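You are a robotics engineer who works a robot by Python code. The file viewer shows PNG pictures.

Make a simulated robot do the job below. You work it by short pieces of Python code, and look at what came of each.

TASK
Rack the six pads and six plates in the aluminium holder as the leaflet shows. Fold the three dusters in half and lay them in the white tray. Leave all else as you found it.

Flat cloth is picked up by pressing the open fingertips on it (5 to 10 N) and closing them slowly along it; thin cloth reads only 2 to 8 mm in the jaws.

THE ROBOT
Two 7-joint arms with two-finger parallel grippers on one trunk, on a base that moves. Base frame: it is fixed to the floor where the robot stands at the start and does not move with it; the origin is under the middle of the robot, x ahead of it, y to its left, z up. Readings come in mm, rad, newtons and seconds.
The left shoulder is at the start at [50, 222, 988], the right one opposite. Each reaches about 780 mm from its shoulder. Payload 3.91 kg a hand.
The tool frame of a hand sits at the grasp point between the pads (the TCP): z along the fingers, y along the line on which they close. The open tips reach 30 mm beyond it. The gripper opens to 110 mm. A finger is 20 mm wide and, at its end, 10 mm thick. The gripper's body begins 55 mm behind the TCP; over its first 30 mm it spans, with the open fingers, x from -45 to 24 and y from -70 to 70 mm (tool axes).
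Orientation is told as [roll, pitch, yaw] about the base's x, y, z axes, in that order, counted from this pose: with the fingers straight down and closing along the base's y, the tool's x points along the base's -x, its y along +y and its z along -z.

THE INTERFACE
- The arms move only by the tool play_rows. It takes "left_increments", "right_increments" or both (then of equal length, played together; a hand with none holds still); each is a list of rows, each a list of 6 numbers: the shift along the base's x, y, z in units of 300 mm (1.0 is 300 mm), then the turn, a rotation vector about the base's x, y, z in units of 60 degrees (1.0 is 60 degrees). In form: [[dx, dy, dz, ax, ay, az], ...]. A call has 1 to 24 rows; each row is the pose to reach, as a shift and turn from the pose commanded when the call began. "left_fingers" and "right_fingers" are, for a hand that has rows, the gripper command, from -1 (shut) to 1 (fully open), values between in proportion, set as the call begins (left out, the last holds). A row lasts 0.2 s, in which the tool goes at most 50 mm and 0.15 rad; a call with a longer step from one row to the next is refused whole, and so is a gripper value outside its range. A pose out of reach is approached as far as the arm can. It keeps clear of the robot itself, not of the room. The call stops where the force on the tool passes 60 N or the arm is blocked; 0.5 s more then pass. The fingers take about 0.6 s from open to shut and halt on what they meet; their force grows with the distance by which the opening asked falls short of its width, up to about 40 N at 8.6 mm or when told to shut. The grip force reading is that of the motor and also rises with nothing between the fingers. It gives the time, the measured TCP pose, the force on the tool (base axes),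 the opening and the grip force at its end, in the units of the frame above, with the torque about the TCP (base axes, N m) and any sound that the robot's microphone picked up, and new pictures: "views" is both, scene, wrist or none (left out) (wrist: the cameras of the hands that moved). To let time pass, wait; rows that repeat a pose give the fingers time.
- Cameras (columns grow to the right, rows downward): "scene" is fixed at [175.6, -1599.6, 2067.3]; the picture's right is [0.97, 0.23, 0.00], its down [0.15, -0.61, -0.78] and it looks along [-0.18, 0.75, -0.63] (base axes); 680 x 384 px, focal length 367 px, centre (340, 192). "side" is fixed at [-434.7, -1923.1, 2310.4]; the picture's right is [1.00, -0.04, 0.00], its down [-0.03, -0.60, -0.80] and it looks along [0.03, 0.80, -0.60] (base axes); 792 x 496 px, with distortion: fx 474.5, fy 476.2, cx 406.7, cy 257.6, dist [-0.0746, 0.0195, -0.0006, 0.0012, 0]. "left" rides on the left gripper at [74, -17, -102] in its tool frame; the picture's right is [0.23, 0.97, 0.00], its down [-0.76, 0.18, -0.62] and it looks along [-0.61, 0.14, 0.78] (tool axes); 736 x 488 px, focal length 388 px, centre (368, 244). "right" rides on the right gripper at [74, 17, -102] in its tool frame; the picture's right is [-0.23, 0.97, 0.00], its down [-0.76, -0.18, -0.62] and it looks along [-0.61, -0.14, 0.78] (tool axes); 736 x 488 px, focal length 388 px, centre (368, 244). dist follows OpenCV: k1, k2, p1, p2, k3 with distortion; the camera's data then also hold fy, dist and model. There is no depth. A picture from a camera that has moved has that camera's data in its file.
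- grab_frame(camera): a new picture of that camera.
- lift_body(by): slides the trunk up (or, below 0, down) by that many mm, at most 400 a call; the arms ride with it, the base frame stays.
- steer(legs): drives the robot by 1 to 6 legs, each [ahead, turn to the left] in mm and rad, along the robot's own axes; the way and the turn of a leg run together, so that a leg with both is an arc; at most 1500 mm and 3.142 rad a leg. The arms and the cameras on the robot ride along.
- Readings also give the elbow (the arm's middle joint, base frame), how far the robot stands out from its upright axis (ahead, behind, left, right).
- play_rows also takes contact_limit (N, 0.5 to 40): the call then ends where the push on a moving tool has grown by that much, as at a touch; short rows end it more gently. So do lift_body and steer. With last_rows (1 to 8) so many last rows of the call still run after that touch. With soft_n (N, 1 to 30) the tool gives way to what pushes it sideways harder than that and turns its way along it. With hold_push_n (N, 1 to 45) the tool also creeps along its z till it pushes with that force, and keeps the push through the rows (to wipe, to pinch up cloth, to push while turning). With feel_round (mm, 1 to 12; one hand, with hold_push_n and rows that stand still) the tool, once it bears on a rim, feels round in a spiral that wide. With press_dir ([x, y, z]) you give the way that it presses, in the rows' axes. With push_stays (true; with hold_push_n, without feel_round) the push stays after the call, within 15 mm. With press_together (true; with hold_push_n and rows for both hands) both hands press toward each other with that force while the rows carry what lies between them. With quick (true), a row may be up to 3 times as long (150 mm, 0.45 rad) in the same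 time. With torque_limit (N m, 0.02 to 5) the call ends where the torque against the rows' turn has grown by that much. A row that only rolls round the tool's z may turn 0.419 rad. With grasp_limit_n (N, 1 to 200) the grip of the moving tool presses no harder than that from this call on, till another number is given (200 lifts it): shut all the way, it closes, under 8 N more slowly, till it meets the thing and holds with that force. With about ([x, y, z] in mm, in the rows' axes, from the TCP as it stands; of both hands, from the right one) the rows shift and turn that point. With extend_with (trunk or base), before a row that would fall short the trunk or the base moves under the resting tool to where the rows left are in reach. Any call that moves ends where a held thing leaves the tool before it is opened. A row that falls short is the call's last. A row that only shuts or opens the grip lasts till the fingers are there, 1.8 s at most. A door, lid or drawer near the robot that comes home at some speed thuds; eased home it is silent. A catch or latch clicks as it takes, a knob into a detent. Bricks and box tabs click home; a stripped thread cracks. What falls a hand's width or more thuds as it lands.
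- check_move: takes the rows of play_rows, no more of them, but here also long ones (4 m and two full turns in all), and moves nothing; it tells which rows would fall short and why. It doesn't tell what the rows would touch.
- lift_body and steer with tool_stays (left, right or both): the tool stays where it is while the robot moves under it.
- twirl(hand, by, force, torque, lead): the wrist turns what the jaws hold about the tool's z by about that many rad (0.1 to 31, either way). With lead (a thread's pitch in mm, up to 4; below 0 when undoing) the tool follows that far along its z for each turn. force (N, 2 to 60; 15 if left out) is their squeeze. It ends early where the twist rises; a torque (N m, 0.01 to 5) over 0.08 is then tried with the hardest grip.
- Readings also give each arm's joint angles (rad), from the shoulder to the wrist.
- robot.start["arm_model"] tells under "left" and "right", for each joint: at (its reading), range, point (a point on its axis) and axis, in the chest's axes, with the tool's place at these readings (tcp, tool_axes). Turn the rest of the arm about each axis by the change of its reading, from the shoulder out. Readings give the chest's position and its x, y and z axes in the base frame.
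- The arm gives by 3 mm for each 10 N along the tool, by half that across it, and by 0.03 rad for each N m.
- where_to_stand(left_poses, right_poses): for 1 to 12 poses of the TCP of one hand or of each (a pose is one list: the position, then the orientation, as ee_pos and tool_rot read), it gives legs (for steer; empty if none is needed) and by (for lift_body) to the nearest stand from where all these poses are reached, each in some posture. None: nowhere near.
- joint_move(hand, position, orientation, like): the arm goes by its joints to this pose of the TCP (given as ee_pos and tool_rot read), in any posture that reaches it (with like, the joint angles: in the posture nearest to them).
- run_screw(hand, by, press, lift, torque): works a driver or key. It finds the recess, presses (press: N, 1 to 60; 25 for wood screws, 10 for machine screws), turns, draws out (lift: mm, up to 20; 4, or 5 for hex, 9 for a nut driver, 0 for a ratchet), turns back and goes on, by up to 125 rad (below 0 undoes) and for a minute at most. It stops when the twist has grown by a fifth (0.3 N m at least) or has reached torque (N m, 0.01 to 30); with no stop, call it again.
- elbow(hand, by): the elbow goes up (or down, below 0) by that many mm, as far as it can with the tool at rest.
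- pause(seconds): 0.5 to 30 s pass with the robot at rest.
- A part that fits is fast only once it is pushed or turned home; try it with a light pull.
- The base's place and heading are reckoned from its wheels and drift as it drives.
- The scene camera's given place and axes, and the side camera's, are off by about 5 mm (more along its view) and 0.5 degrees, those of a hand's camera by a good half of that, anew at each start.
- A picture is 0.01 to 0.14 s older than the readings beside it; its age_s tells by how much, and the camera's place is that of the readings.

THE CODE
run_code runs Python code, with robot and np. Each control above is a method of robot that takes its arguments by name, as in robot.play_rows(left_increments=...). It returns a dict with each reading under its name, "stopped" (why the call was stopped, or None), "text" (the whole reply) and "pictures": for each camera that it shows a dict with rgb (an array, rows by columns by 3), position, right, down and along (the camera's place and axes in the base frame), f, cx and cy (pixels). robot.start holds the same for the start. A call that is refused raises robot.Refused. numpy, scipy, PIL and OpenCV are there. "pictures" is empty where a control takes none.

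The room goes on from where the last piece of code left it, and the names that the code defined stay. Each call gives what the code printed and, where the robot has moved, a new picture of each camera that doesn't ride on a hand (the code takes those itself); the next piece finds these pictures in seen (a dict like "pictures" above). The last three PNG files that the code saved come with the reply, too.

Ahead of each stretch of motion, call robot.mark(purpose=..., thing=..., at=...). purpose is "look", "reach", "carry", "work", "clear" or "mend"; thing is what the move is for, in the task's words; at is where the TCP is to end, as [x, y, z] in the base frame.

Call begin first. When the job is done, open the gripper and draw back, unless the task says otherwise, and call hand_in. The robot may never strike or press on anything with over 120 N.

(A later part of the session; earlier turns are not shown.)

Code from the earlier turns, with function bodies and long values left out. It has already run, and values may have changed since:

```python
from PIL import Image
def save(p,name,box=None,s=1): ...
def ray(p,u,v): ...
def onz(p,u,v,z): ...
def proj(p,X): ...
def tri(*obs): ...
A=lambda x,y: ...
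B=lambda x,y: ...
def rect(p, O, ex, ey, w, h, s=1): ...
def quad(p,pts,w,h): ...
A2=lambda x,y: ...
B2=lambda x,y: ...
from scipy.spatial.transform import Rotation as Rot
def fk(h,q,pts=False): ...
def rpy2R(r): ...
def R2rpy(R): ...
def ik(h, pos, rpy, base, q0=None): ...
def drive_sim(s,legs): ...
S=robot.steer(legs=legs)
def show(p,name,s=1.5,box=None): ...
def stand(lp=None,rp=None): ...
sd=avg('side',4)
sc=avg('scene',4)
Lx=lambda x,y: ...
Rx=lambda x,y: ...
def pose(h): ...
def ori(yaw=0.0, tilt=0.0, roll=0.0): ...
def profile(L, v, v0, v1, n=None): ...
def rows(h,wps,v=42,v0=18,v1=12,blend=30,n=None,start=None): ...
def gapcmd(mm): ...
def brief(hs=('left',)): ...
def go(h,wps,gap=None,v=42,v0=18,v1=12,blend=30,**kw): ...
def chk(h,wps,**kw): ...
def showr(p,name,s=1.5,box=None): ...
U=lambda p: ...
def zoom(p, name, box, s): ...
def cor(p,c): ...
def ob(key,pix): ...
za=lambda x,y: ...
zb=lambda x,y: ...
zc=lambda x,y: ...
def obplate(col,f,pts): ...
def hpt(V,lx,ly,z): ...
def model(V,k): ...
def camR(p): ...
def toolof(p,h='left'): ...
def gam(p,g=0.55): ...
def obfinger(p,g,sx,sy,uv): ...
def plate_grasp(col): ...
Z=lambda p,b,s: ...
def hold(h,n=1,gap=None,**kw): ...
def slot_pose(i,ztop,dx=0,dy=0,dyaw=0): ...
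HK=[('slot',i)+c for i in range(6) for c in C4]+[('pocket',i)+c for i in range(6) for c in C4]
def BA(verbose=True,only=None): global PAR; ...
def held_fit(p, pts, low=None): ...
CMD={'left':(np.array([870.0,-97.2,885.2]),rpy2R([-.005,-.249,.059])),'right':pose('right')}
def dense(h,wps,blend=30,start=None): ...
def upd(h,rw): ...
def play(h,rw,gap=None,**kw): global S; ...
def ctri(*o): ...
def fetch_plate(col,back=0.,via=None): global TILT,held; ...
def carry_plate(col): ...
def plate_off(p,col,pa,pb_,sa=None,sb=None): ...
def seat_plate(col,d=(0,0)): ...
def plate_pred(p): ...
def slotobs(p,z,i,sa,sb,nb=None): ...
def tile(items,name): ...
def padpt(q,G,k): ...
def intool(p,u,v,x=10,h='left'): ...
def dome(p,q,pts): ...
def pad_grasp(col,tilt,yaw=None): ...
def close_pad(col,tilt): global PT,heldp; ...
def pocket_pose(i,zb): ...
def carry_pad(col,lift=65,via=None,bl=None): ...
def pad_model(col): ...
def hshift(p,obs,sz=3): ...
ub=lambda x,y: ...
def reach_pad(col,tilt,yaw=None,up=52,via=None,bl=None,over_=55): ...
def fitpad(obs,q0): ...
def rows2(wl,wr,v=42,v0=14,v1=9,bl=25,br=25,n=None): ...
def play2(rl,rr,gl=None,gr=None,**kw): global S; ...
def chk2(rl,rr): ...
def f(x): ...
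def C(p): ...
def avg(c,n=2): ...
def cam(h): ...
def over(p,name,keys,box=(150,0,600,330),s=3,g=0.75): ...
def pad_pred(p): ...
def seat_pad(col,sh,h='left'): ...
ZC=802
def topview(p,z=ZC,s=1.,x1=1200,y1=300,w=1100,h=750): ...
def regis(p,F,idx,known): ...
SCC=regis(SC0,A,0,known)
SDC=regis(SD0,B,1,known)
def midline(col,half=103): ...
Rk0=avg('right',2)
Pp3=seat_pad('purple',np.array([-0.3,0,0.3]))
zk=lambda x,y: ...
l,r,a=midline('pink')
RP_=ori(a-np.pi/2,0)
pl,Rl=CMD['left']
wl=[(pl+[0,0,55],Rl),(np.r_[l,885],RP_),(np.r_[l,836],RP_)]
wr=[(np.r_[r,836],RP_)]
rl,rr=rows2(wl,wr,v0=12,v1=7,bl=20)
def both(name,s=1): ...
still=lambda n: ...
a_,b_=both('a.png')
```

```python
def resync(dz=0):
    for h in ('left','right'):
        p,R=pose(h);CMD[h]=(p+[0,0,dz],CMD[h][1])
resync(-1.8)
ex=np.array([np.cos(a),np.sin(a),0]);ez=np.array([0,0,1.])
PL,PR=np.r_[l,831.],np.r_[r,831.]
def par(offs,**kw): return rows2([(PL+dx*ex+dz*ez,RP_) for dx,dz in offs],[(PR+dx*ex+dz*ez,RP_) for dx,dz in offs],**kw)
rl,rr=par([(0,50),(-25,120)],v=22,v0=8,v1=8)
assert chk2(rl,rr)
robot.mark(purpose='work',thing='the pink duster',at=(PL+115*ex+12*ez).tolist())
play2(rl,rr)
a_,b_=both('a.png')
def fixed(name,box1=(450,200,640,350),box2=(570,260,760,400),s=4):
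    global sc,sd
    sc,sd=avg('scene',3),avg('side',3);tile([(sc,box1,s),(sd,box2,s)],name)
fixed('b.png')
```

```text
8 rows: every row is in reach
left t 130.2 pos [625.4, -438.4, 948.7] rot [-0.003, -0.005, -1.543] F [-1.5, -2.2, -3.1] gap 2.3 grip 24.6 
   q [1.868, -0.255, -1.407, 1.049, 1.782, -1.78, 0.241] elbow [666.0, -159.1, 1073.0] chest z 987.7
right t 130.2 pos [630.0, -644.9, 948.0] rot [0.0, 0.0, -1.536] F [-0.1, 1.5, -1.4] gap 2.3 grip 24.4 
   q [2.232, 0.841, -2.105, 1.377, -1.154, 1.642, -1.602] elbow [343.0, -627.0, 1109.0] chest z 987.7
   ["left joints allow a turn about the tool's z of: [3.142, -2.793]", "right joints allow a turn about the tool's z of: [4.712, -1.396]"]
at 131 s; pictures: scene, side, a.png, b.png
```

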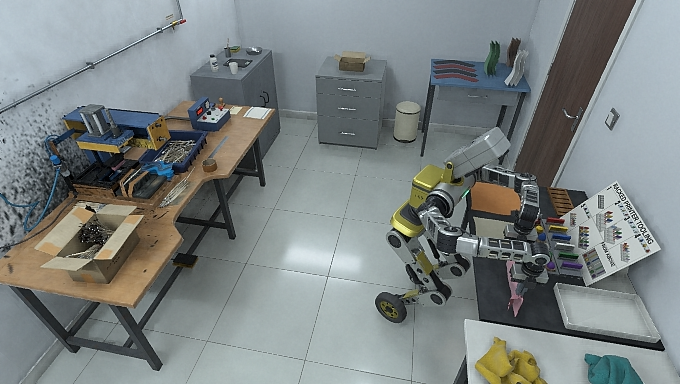

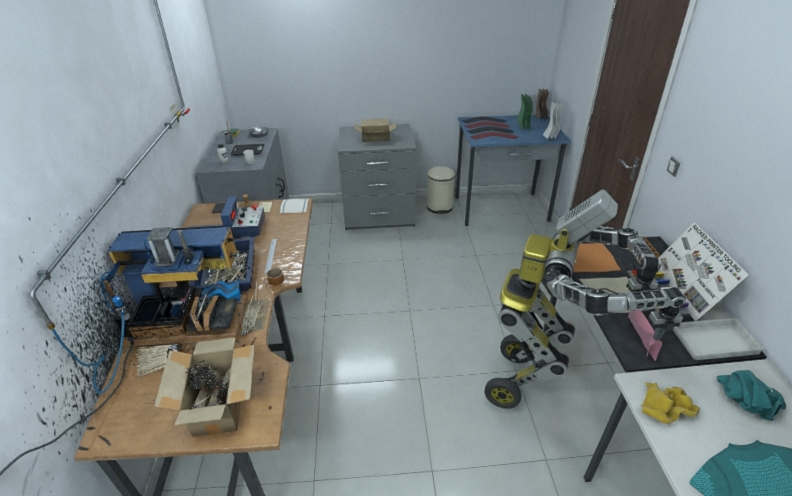

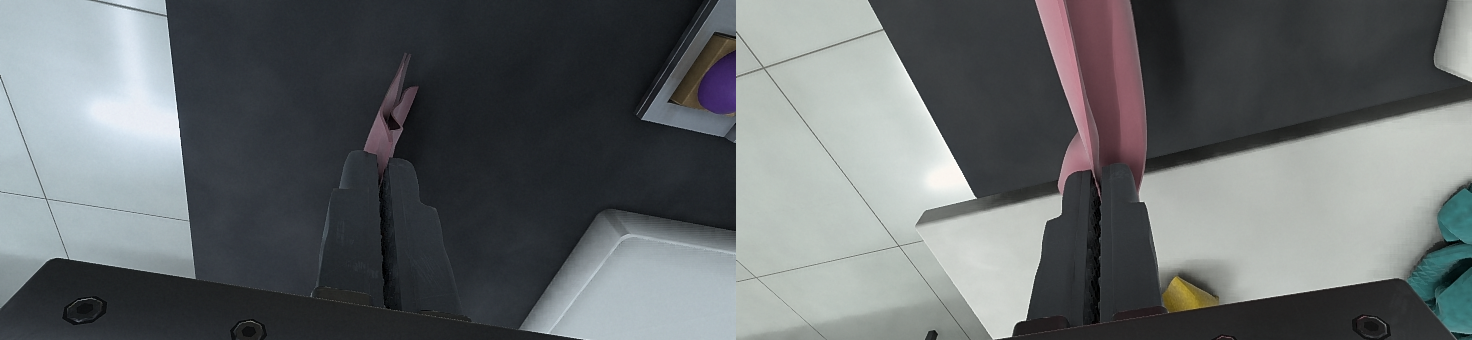

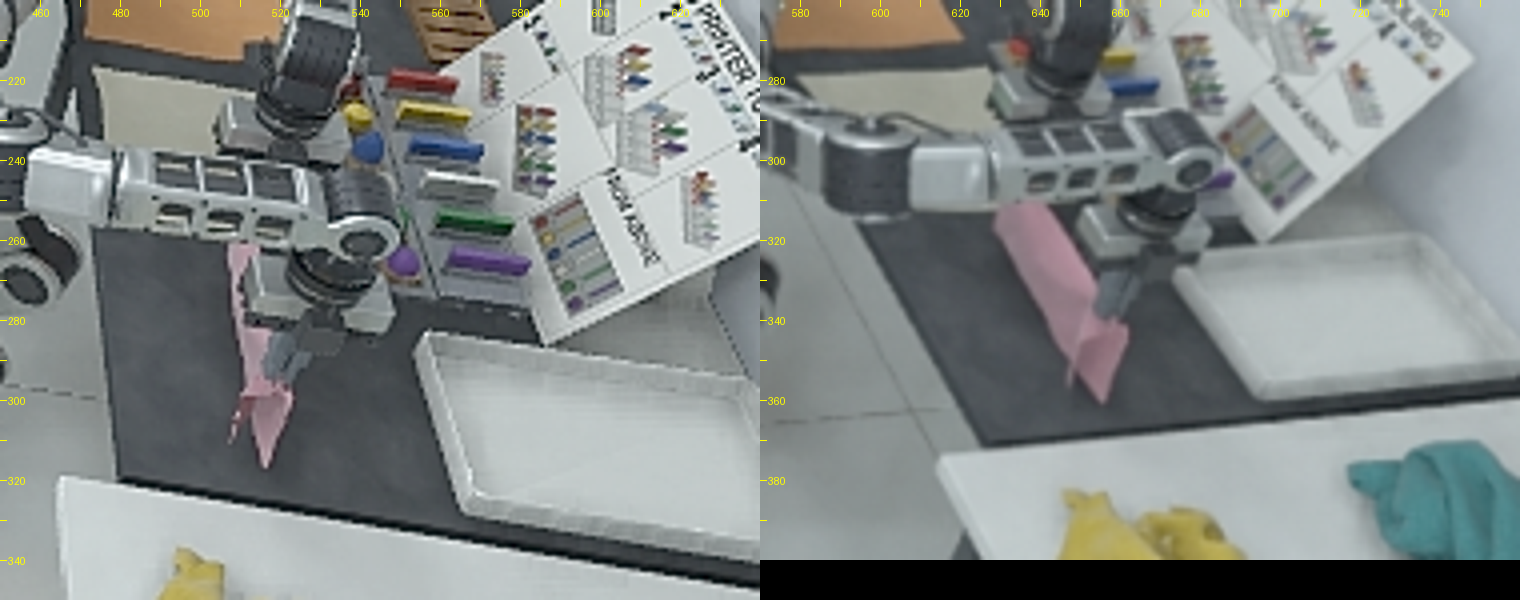

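```python
CS=lambda: (cor(sc,SCC),cor(sd,SDC))
c1,c2=CS()
print('R far layer',tri((c1,450+266/4,200+467/4),(c2,570+(1104-760)/4,260+405/4)))
print('R near layer',tri((c1,450+230/4,200+443/4),(c2,570+(1069-760)/4,260+388/4)))
zoom(gam(a_),'a.png',(320,30,460,200),6)
tile([(sc,(490,270,545,330),12),(sd,(620,300,680,370),11)],'b.png')
for u,v in ((408,53),(417,88)):
    o,d=ray(C(a_),u,v)
    print([ (o+d*(y-o[1])/d[1]) for y in (-412,-420,-430)])
```

```text
R far layer (array([ 644.5, -676.9,  817.6]), [1.0, 1.0])
R near layer (array([ 610.3, -662.8,  827.3]), [0.9, 0.9])
[array([ 636.4, -412. ,  823.4]), array([ 642.5, -420. ,  781.5]), array([ 650.1, -430. ,  729.1])]
[array([ 635.2, -412. ,  883.9]), array([ 641.1, -420. ,  853.4]), array([ 648.5, -430. ,  815.1])]
at 131 s; pictures: a.png, b.png
```

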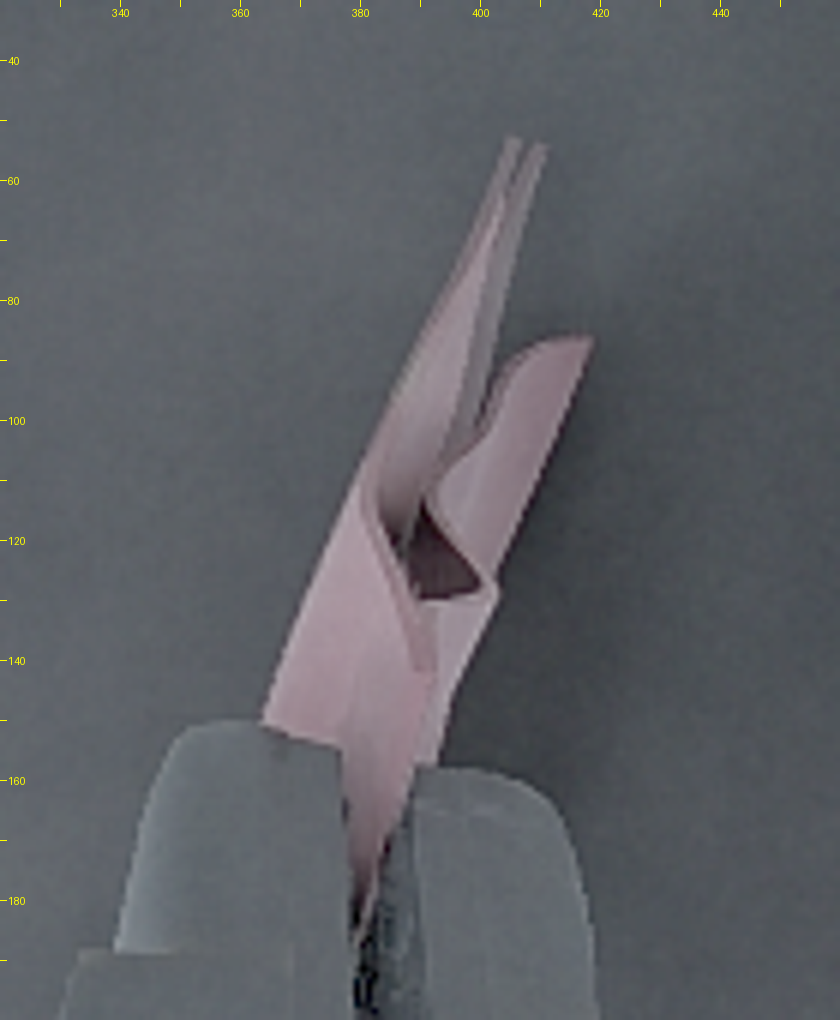

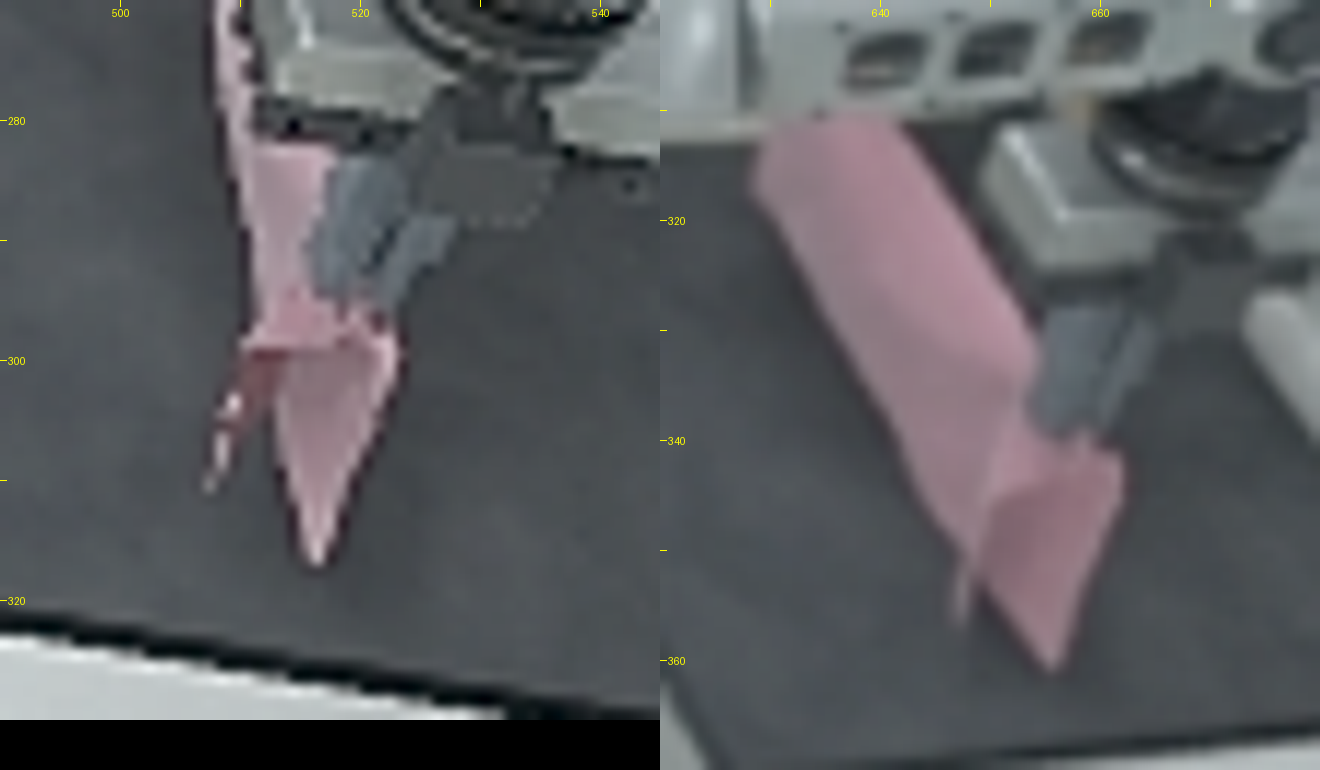

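```python
rl,rr=par([(8,98),(112,9)],v=15,v0=8,v1=5,bl=15,br=15)
assert chk2(rl,rr)
play2(rl,rr)
a_,b_=both('a.png');fixed('b.png')
```

```text
13 rows: every row is in reach
left t 134.8 pos [762.3, -433.5, 837.8] rot [-0.003, -0.005, -1.543] F [-0.5, -3.0, 1.2] gap 2.3 grip 24.6 
   q [1.649, -0.213, -1.56, 0.717, 1.63, -1.621, -0.176] elbow [685.0, -155.0, 1011.0] chest z 988.1
right t 134.8 pos [767.5, -639.7, 839.7] rot [0.002, 0.0, -1.538] F [-2.2, 0.7, 3.7] gap 2.3 grip 23.8 
   q [1.791, 0.372, -2.042, 0.665, -1.138, 1.499, -1.808] elbow [489.0, -564.0, 1041.0] chest z 988.1
   ["left joints allow a turn about the tool's z of: [2.793, -3.142]", "right joints allow a turn about the tool's z of: [4.887, -1.222]"]
at 135 s; pictures: scene, side, a.png, b.png
```

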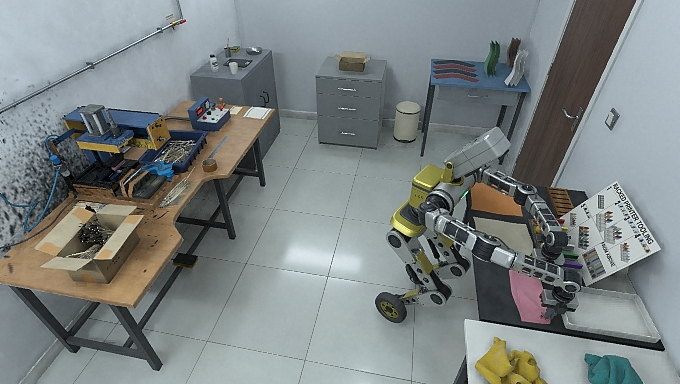

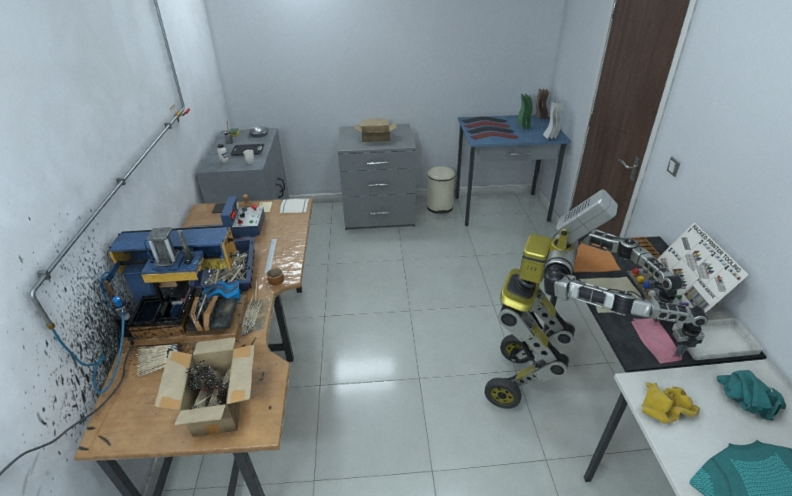

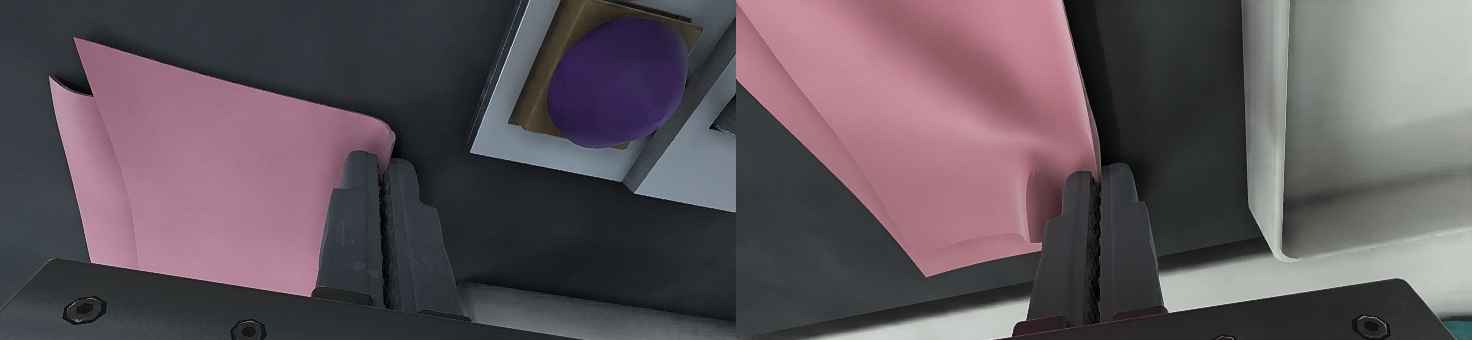

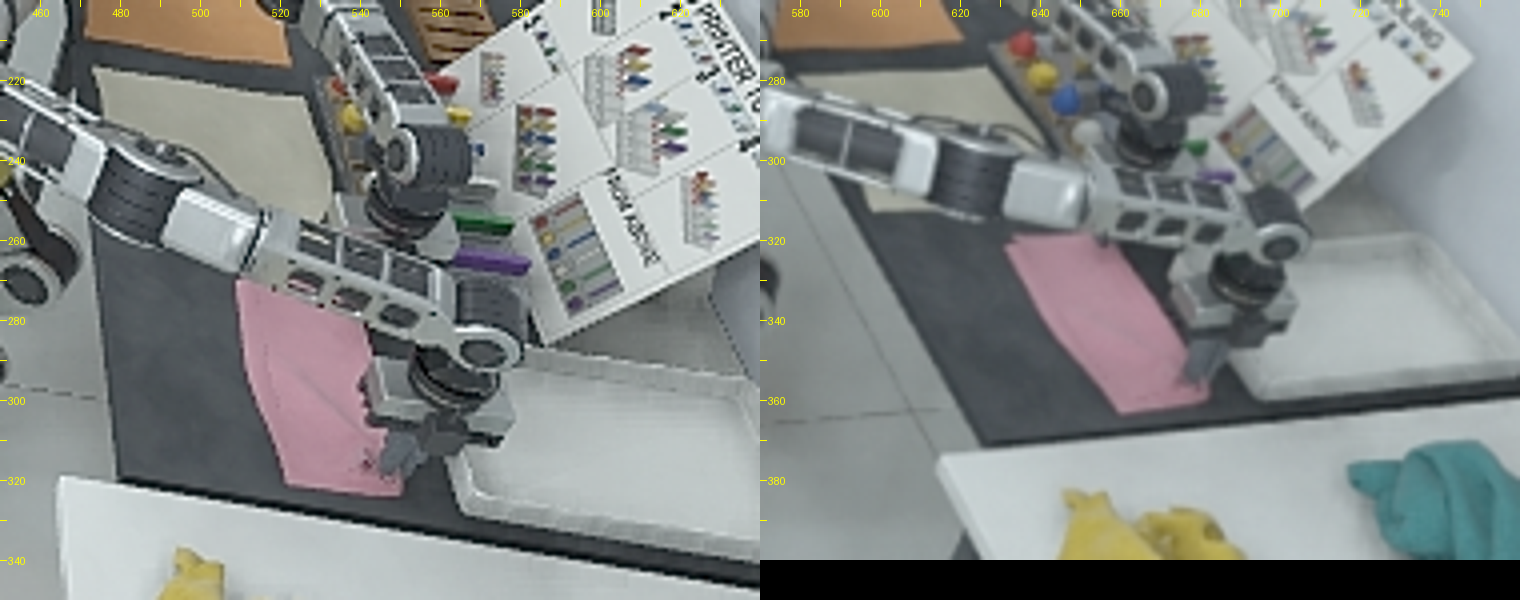

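```python
robot.mark(purpose='clear',thing='the pink duster',at=(CMD['left'][0]+[0,0,50]).tolist())
play2(still(1),still(1),18,18)
l,r,a=midline('cream',106);ex=np.array([np.cos(a),np.sin(a),0]);RP_=ori(a-np.pi/2,0)
PL,PR=np.r_[l,831.]+3*ex,np.r_[r,831.]+3*ex
pl,pr=CMD['left'][0],CMD['right'][0]
rl,rr=rows2([(pl+[0,0,58],None)],[(pr+[0,0,58],None)],v=24,v0=12,v1=22)
play2(rl,rr)
a_,b_=both('a.png')
rl,rr=rows2([(PL+[0,0,45],RP_),(PL+[0,0,4],RP_)],[(PR+[0,0,45],RP_),(PR+[0,0,4],RP_)],v0=20,v1=7,bl=25,br=25)
assert chk2(rl,rr)
robot.mark(purpose='reach',thing='the cream duster',at=PL.tolist())
play2(rl,rr,46,46)
a_,b_=both('b.png');fixed('c.png')
```

```text
left t 136.3 pos [762.2, -433.3, 837.9] rot [-0.003, -0.004, -1.543] F [0.0, -1.5, 0.6] gap 18.4 grip 0.1 
   q [1.651, -0.213, -1.559, 0.719, 1.63, -1.623, -0.175] elbow [685.0, -155.0, 1011.0] chest z 987.9
right t 136.3 pos [767.7, -639.0, 840.2] rot [0.0, -0.002, -1.538] F [-1.5, -0.7, -0.8] gap 18.4 grip 0.1 
   q [1.792, 0.37, -2.042, 0.665, -1.138, 1.503, -1.805] elbow [489.0, -564.0, 1041.0] chest z 987.9
   ["left joints allow a turn about the tool's z of: [2.793, -3.142]", "right joints allow a turn about the tool's z of: [4.887, -1.222]"]
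left t 137.6 pos [761.7, -434.0, 895.6] rot [-0.005, -0.004, -1.543] F [-0.1, -1.1, -2.2] gap 18.4 grip 0.0 
   q [1.747, -0.253, -1.492, 0.625, 1.649, -1.726, -0.218] elbow [674.0, -163.0, 1039.0] chest z 988.0
right t 137.6 pos [766.4, -640.0, 895.1] rot [0.0, 0.0, -1.536] F [-0.7, 0.1, -0.7] gap 18.4 grip 0.1 
   q [1.864, 0.335, -2.018, 0.579, -1.133, 1.62, -1.847] elbow [492.0, -554.0, 1063.0] chest z 988.0
   ["left joints allow a turn about the tool's z of: [2.793, -3.142]", "right joints allow a turn about the tool's z of: [4.887, -1.047]"]
12 rows: every row is in reach
left t 140.5 pos [635.2, -128.5, 832.8] rot [0.002, 0.0, -1.534] F [-0.5, 1.0, -0.6] gap 46.5 grip 0.1 
   q [1.63, 0.84, -1.475, 2.417, 1.702, -1.634, 0.482] elbow [741.0, 139.0, 1002.0] chest z 987.7
right t 140.5 pos [641.6, -341.7, 832.0] rot [0.0, -0.002, -1.527] F [-0.2, 0.9, 0.5] gap 46.5 grip 0.0 
   q [2.077, 0.36, -2.012, 1.915, -1.183, 1.204, -0.67] elbow [467.0, -550.0, 1118.0] chest z 987.7
   ["left joints allow a turn about the tool's z of: [3.491, -2.443]", "right joints allow a turn about the tool's z of: [4.189, -2.443]"]
at 141 s; pictures: scene, side, a.png, b.png, c.png
```

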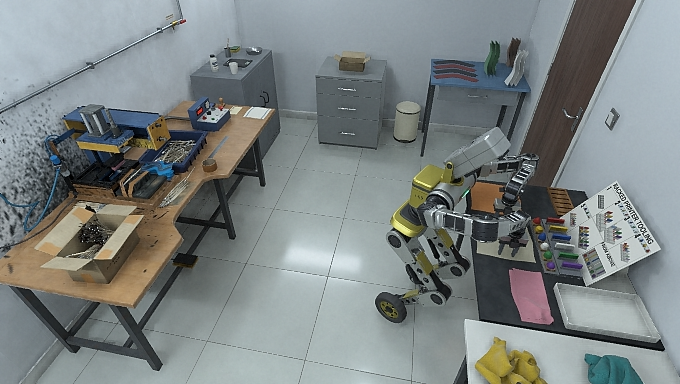

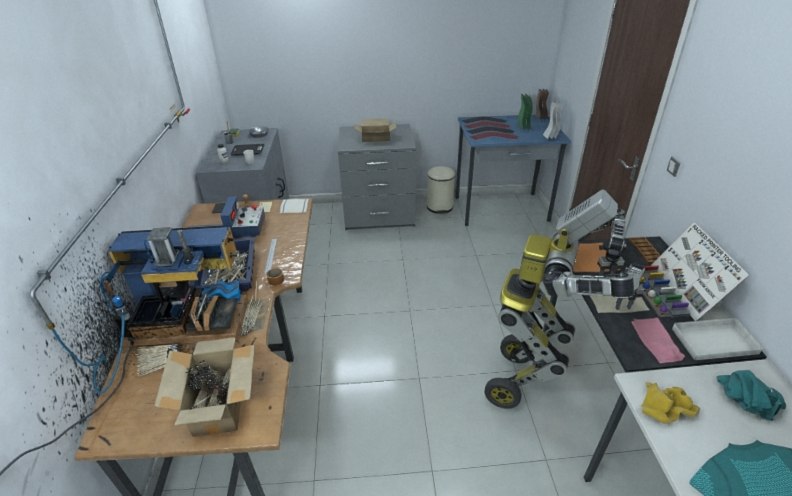

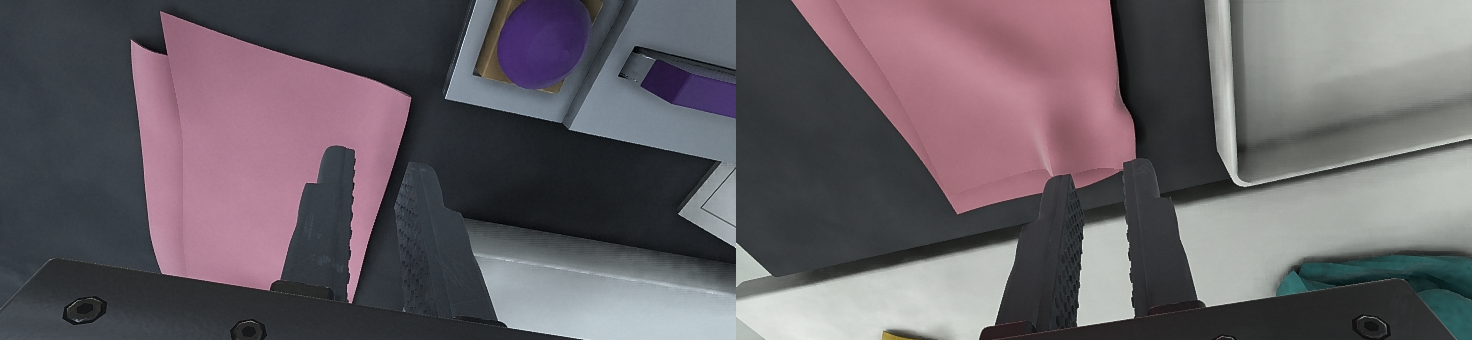

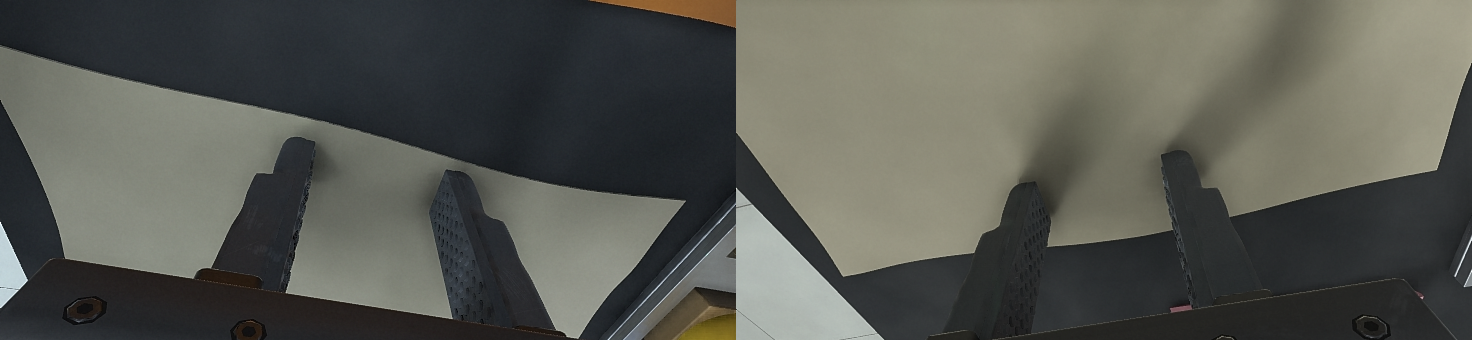

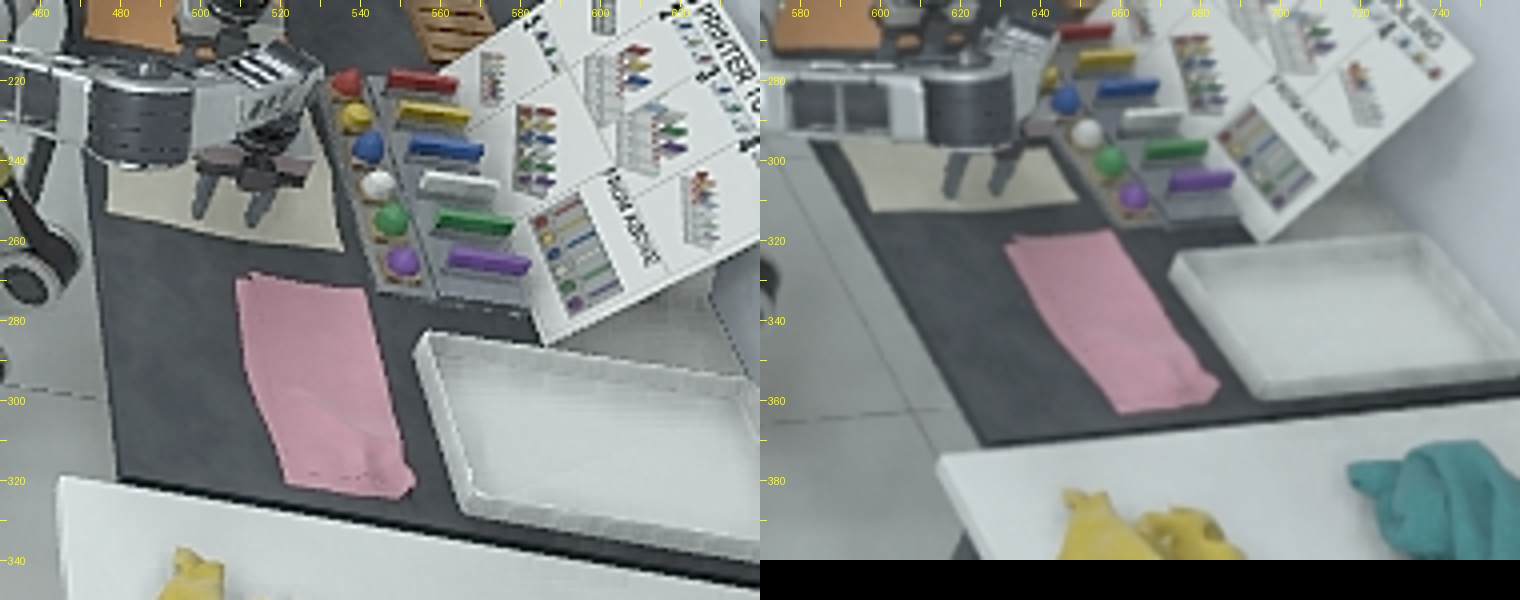

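```python
def pinch2():
    play2(still(3),still(3),hold_push_n=6.5)
    play2(still(5),still(5),0,0,hold_push_n=6.5,grasp_limit_n=25)
    resync(-3.5)
robot.mark(purpose='work',thing='the cream duster',at=(PL+100*ex+8*ez).tolist())
pinch2()
a_,b_=both('a.png')
assert all(1.5<S[h+'_finger_gap']<9 for h in ('left','right'))
rl,rr=par([(0,50),(-33,115)],v=22,v0=8,v1=8)
assert chk2(rl,rr)
play2(rl,rr);resync()
a_,b_=both('b.png');fixed('c.png',(450,170,640,320),(570,230,760,370))
```

```text
left t 141.6 pos [635.3, -128.6, 831.4] rot [0.002, 0.0, -1.534] F [0.4, 0.4, 7.7] gap 46.5 grip 0.0 
   q [1.625, 0.84, -1.478, 2.417, 1.695, -1.632, 0.482] elbow [741.0, 139.0, 1001.0] chest z 987.7
right t 141.6 pos [641.7, -341.4, 831.4] rot [0.002, -0.003, -1.529] F [-0.3, 0.0, 7.1] gap 45.3 grip 0.0 
   q [2.075, 0.358, -2.012, 1.913, -1.187, 1.204, -0.668] elbow [468.0, -550.0, 1118.0] chest z 987.7
   ["left joints allow a turn about the tool's z of: [3.491, -2.443]", "right joints allow a turn about the tool's z of: [4.189, -2.443]"]
left t 144.6 pos [634.7, -129.0, 831.4] rot [0.0, 0.002, -1.532] F [-2.0, -0.4, 6.6] gap 2.3 grip 24.9 
   q [1.625, 0.836, -1.477, 2.416, 1.696, -1.634, 0.485] elbow [742.0, 138.0, 1001.0] chest z 987.7
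right t 144.6 pos [641.7, -341.1, 831.4] rot [0.003, 0.002, -1.529] F [-1.9, 1.0, 6.0] gap 2.3 grip 25.0 
   q [2.073, 0.361, -2.011, 1.915, -1.189, 1.201, -0.668] elbow [467.0, -551.0, 1117.0] chest z 987.7
   ["left joints allow a turn about the tool's z of: [3.491, -2.443]", "right joints allow a turn about the tool's z of: [4.189, -2.443]"]
8 rows: every row is in reach
left t 146.6 pos [601.3, -130.2, 947.3] rot [0.002, 0.003, -1.531] F [0.8, -2.5, -2.0] gap 2.3 grip 24.5 
   q [1.89, 0.728, -1.237, 2.335, 2.133, -1.78, 0.611] elbow [738.0, 114.0, 1068.0] chest z 988.0
right t 146.6 pos [608.5, -342.1, 946.5] rot [0.002, 0.002, -1.529] F [-0.5, -0.3, -2.9] gap 2.3 grip 24.3 
   q [2.279, 0.463, -1.84, 1.93, -0.955, 1.436, -0.707] elbow [418.0, -558.0, 1163.0] chest z 988.0
   ["left joints allow a turn about the tool's z of: [3.665, -2.967]", "right joints allow a turn about the tool's z of: [4.363, -2.443]"]
at 147 s; pictures: scene, side, a.png, b.png, c.png
```

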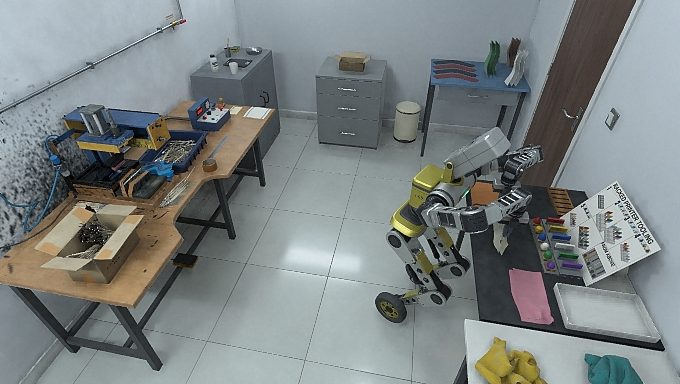

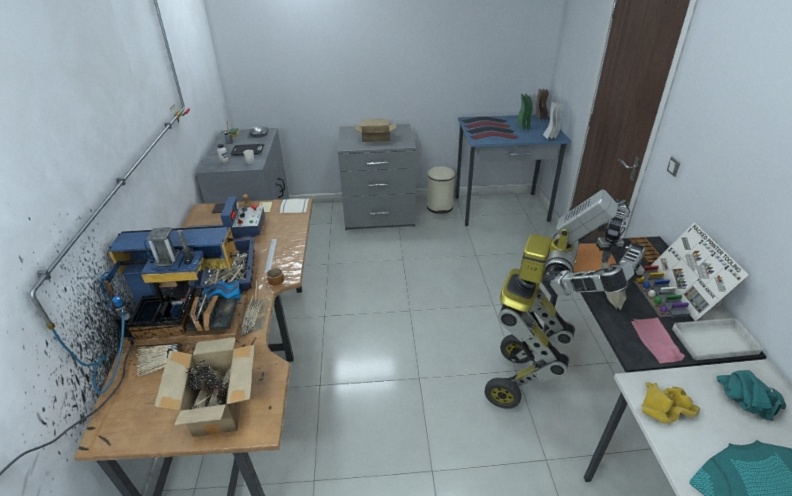

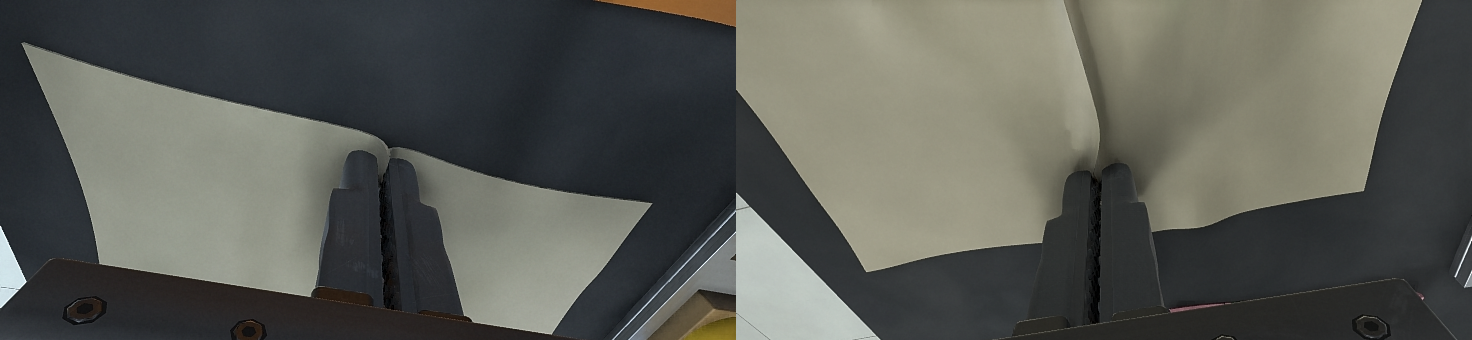

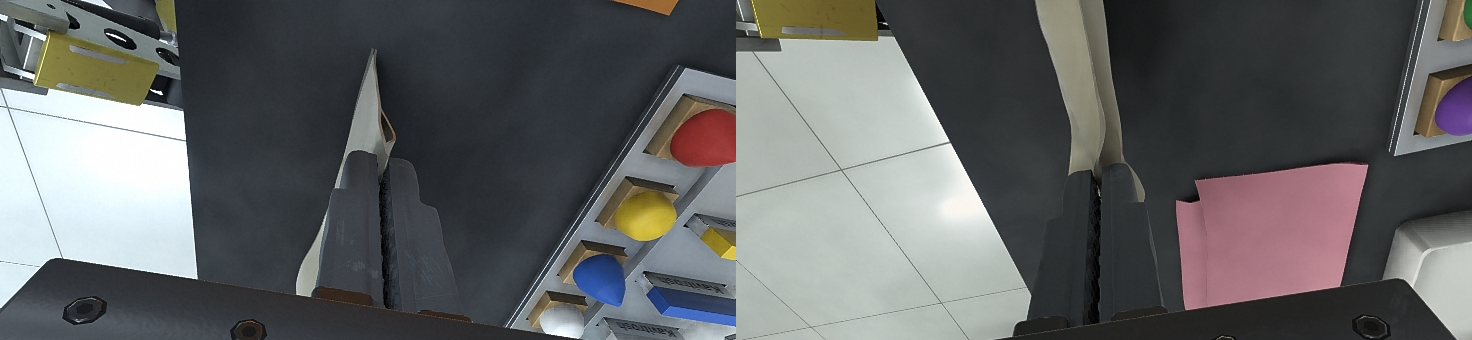

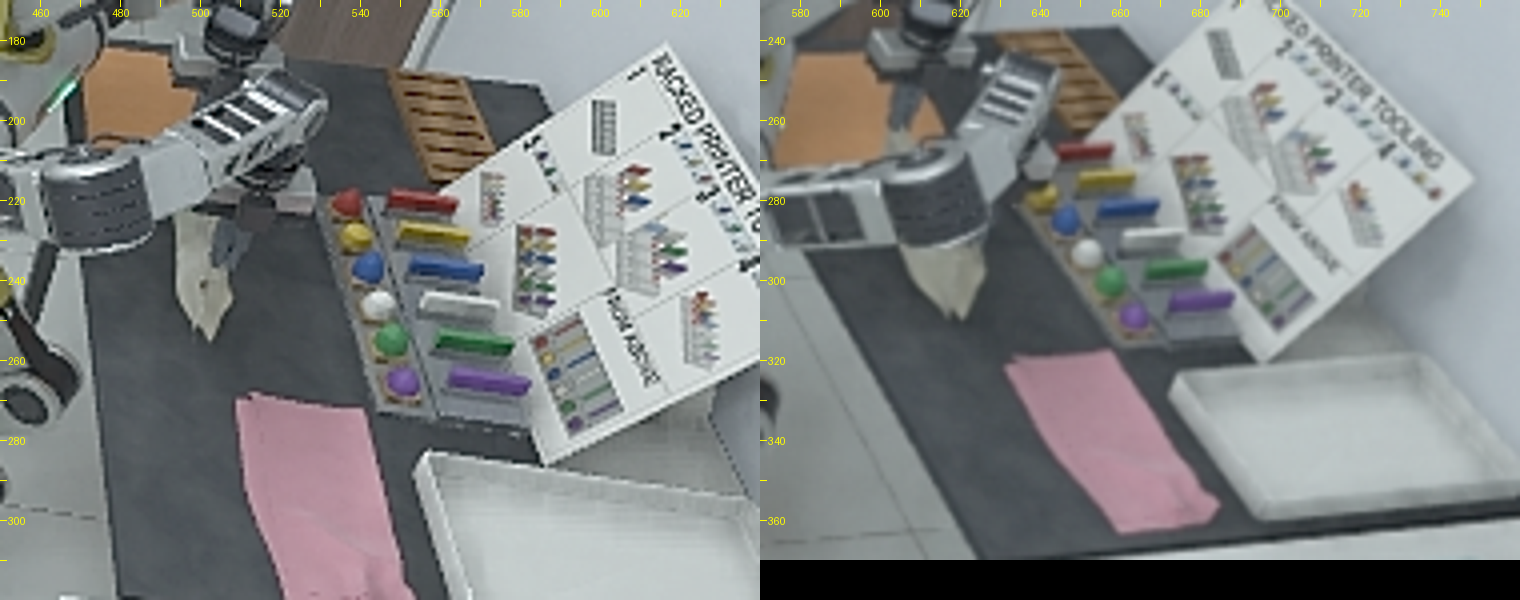

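```python
rl,rr=par([(-2,97),(98,9)],v=15,v0=8,v1=5,bl=15,br=15)
assert chk2(rl,rr)
play2(rl,rr)
a_,b_=both('a.png')
robot.mark(purpose='clear',thing='the cream duster',at=(CMD['left'][0]+[0,0,60]).tolist())
play2(still(1),still(1),18,18)
TURN=0.654;Bc=np.array(S['chest position'][:2]+[0]);Rz=Rot.from_euler('z',-TURN).as_matrix()
l,r,a=midline('orange',106)
tl,tr=[Bc+Rz@(np.r_[c,912]-Bc) for c in (l,r)];Rt=Rz@ori(a-np.pi/2,0);print(tl,tr)
pl,pr=CMD['left'][0],CMD['right'][0]
rl,rr=rows2([(pl+[0,0,62],None),(tl,Rt)],[(pr+[0,0,62],None),(tr,Rt)],v0=10,v1=12,bl=20,br=20,v=36)
assert chk2(rl,rr)
robot.mark(purpose='reach',thing='the orange duster',at=[float(l[0]),float(l[1]),831])
play2(rl,rr)
a_,b_=both('b.png');fixed('c.png',(450,170,640,320),(570,230,760,370))
```

```text
13 rows: every row is in reach
left t 150.9 pos [731.1, -125.3, 839.1] rot [-0.002, 0.002, -1.532] F [0.7, 0.9, -0.5] gap 2.3 grip 24.9 
   q [1.59, 0.918, -1.447, 2.126, 1.656, -1.686, 0.113] elbow [733.0, 161.0, 995.0] chest z 988.8
right t 150.9 pos [740.0, -337.2, 839.6] rot [0.002, 0.0, -1.529] F [-2.4, 1.6, 1.5] gap 2.3 grip 24.4 
   q [1.96, 0.155, -1.974, 1.431, -1.127, 1.312, -0.906] elbow [514.0, -506.0, 1094.0] chest z 988.8
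   ["left joints allow a turn about the tool's z of: [2.967, -2.793]", "right joints allow a turn about the tool's z of: [4.189, -2.094]"]
left t 151.4 pos [731.2, -125.2, 839.2] rot [-0.002, 0.002, -1.532] F [1.0, 1.5, -0.7] gap 18.4 grip 0.1 
   q [1.592, 0.918, -1.447, 2.126, 1.656, -1.686, 0.113] elbow [733.0, 161.0, 995.0] chest z 988.7
right t 151.4 pos [740.2, -337.2, 839.4] rot [0.002, 0.0, -1.529] F [-2.5, 0.8, 0.7] gap 18.4 grip 0.1 
   q [1.96, 0.155, -1.974, 1.431, -1.129, 1.312, -0.906] elbow [515.0, -506.0, 1094.0] chest z 988.7
   ["left joints allow a turn about the tool's z of: [2.967, -2.793]", "right joints allow a turn about the tool's z of: [4.189, -2.094]"]
[746.  -65.4 912. ] [ 624.6 -239.2  912. ]
10 rows: every row is in reach
left t 153.9 pos [746.2, -65.4, 911.6] rot [-0.002, -0.003, -2.185] F [-0.4, -1.9, -0.5] gap 18.4 grip 0.0 
   q [1.689, 1.089, -1.295, 2.105, 1.824, -1.866, -0.691] elbow [706.0, 207.0, 1013.0] chest z 988.8
right t 153.9 pos [625.0, -240.2, 911.6] rot [0.0, -0.003, -2.18] F [0.1, -1.9, -1.5] gap 18.4 grip 0.0 
   q [2.304, 0.108, -1.888, 1.827, -0.88, 1.243, 0.084] elbow [473.0, -471.0, 1184.0] chest z 988.8
   ["left joints allow a turn about the tool's z of: [2.269, -3.665]", "right joints allow a turn about the tool's z of: [2.618, -3.316]"]
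at 154 s; pictures: scene, side, a.png, b.png, c.png
```

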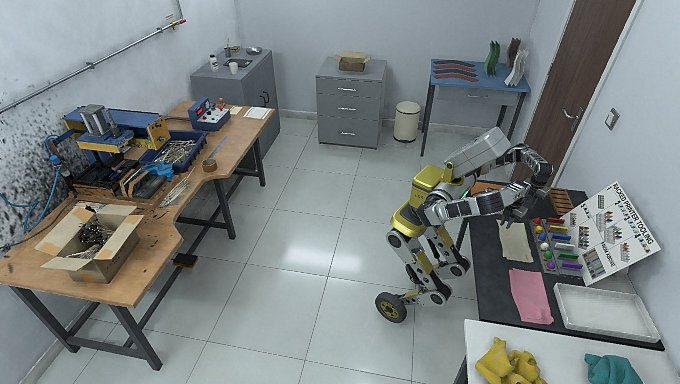

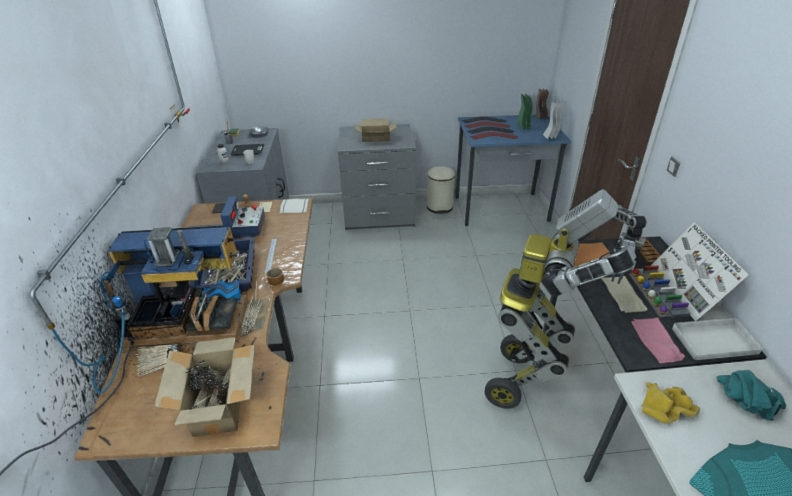

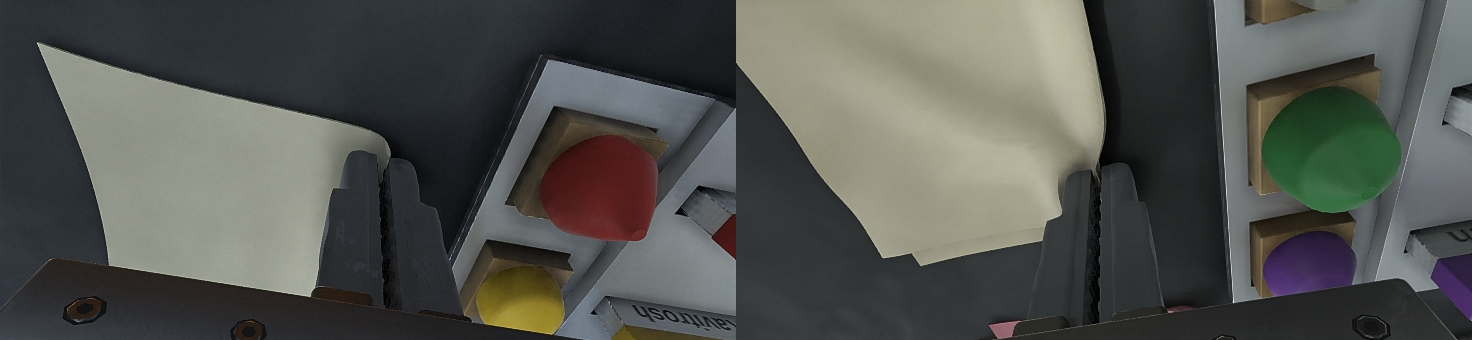

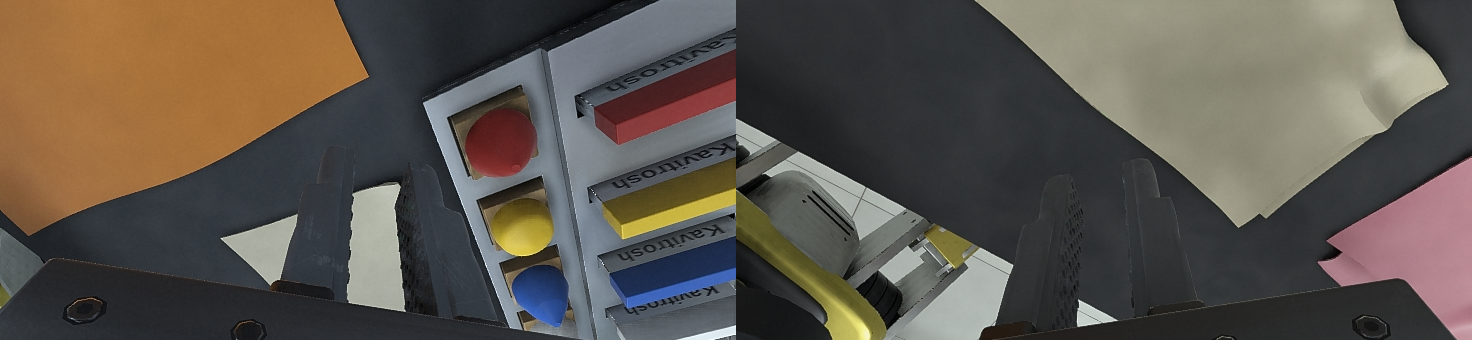

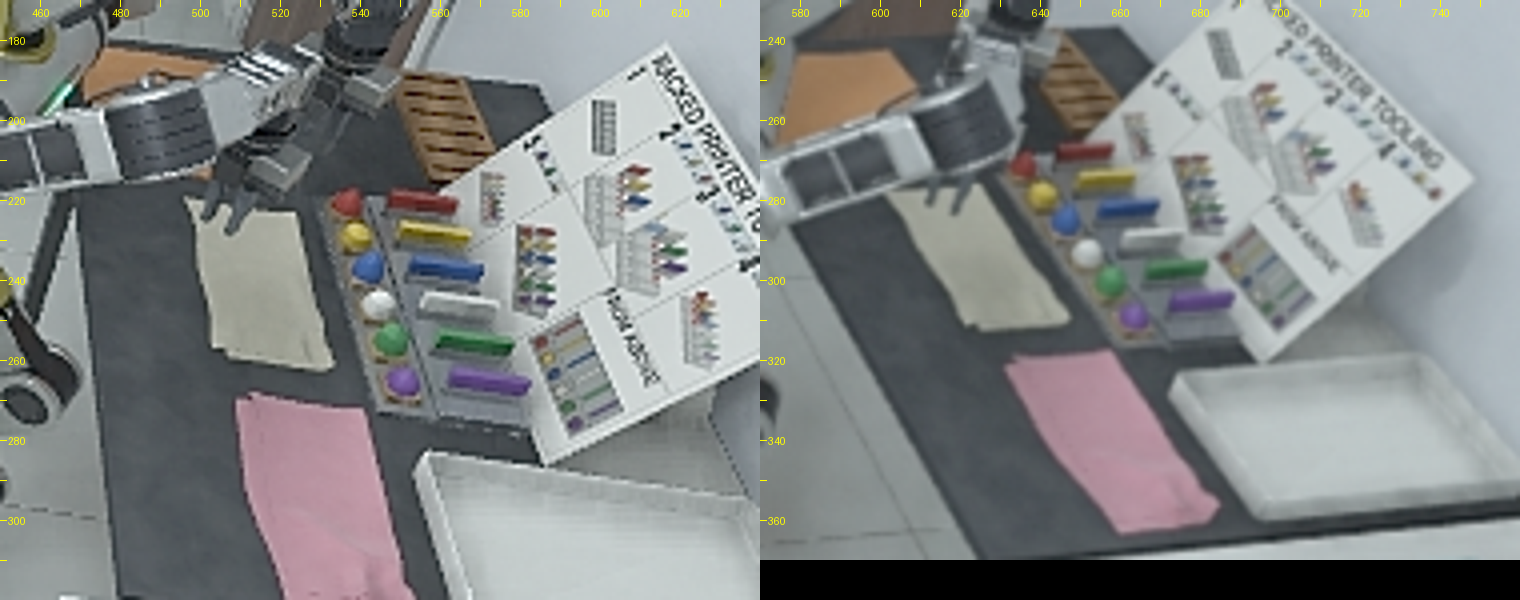

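```python
S=robot.steer(legs=[[0,TURN]]);print(S['robot x, y, heading'],S['chest position']);brief(('left','right'))
for h in ('left','right'): CMD[h]=pose(h)
a_,b_=avg('left',2),avg('right',2)
show(a_,'a.png',1.5,(0,0,736,340));show(b_,'b.png',1.5,(0,0,736,340))
```

```text
[325.1, -142.9, 0.213] [321.9, -141.3, 988.8]
left t 156.3 pos [614.5, 174.8, 911.4] rot [-0.002, -0.002, -1.536] F [1.1, -0.7, -0.8] gap 18.4 grip 0.1 
   q [1.689, 1.087, -1.293, 2.105, 1.824, -1.868, -0.688] elbow [419.0, 368.0, 1013.0] chest z 988.8
right t 156.3 pos [622.9, -37.2, 911.5] rot [0.0, -0.003, -1.532] F [-0.1, -0.3, -1.9] gap 18.4 grip 0.1 
   q [2.302, 0.108, -1.887, 1.827, -0.88, 1.243, 0.082] elbow [641.0, -313.0, 1183.0] chest z 988.8
at 156 s; pictures: scene, side, a.png, b.png
```

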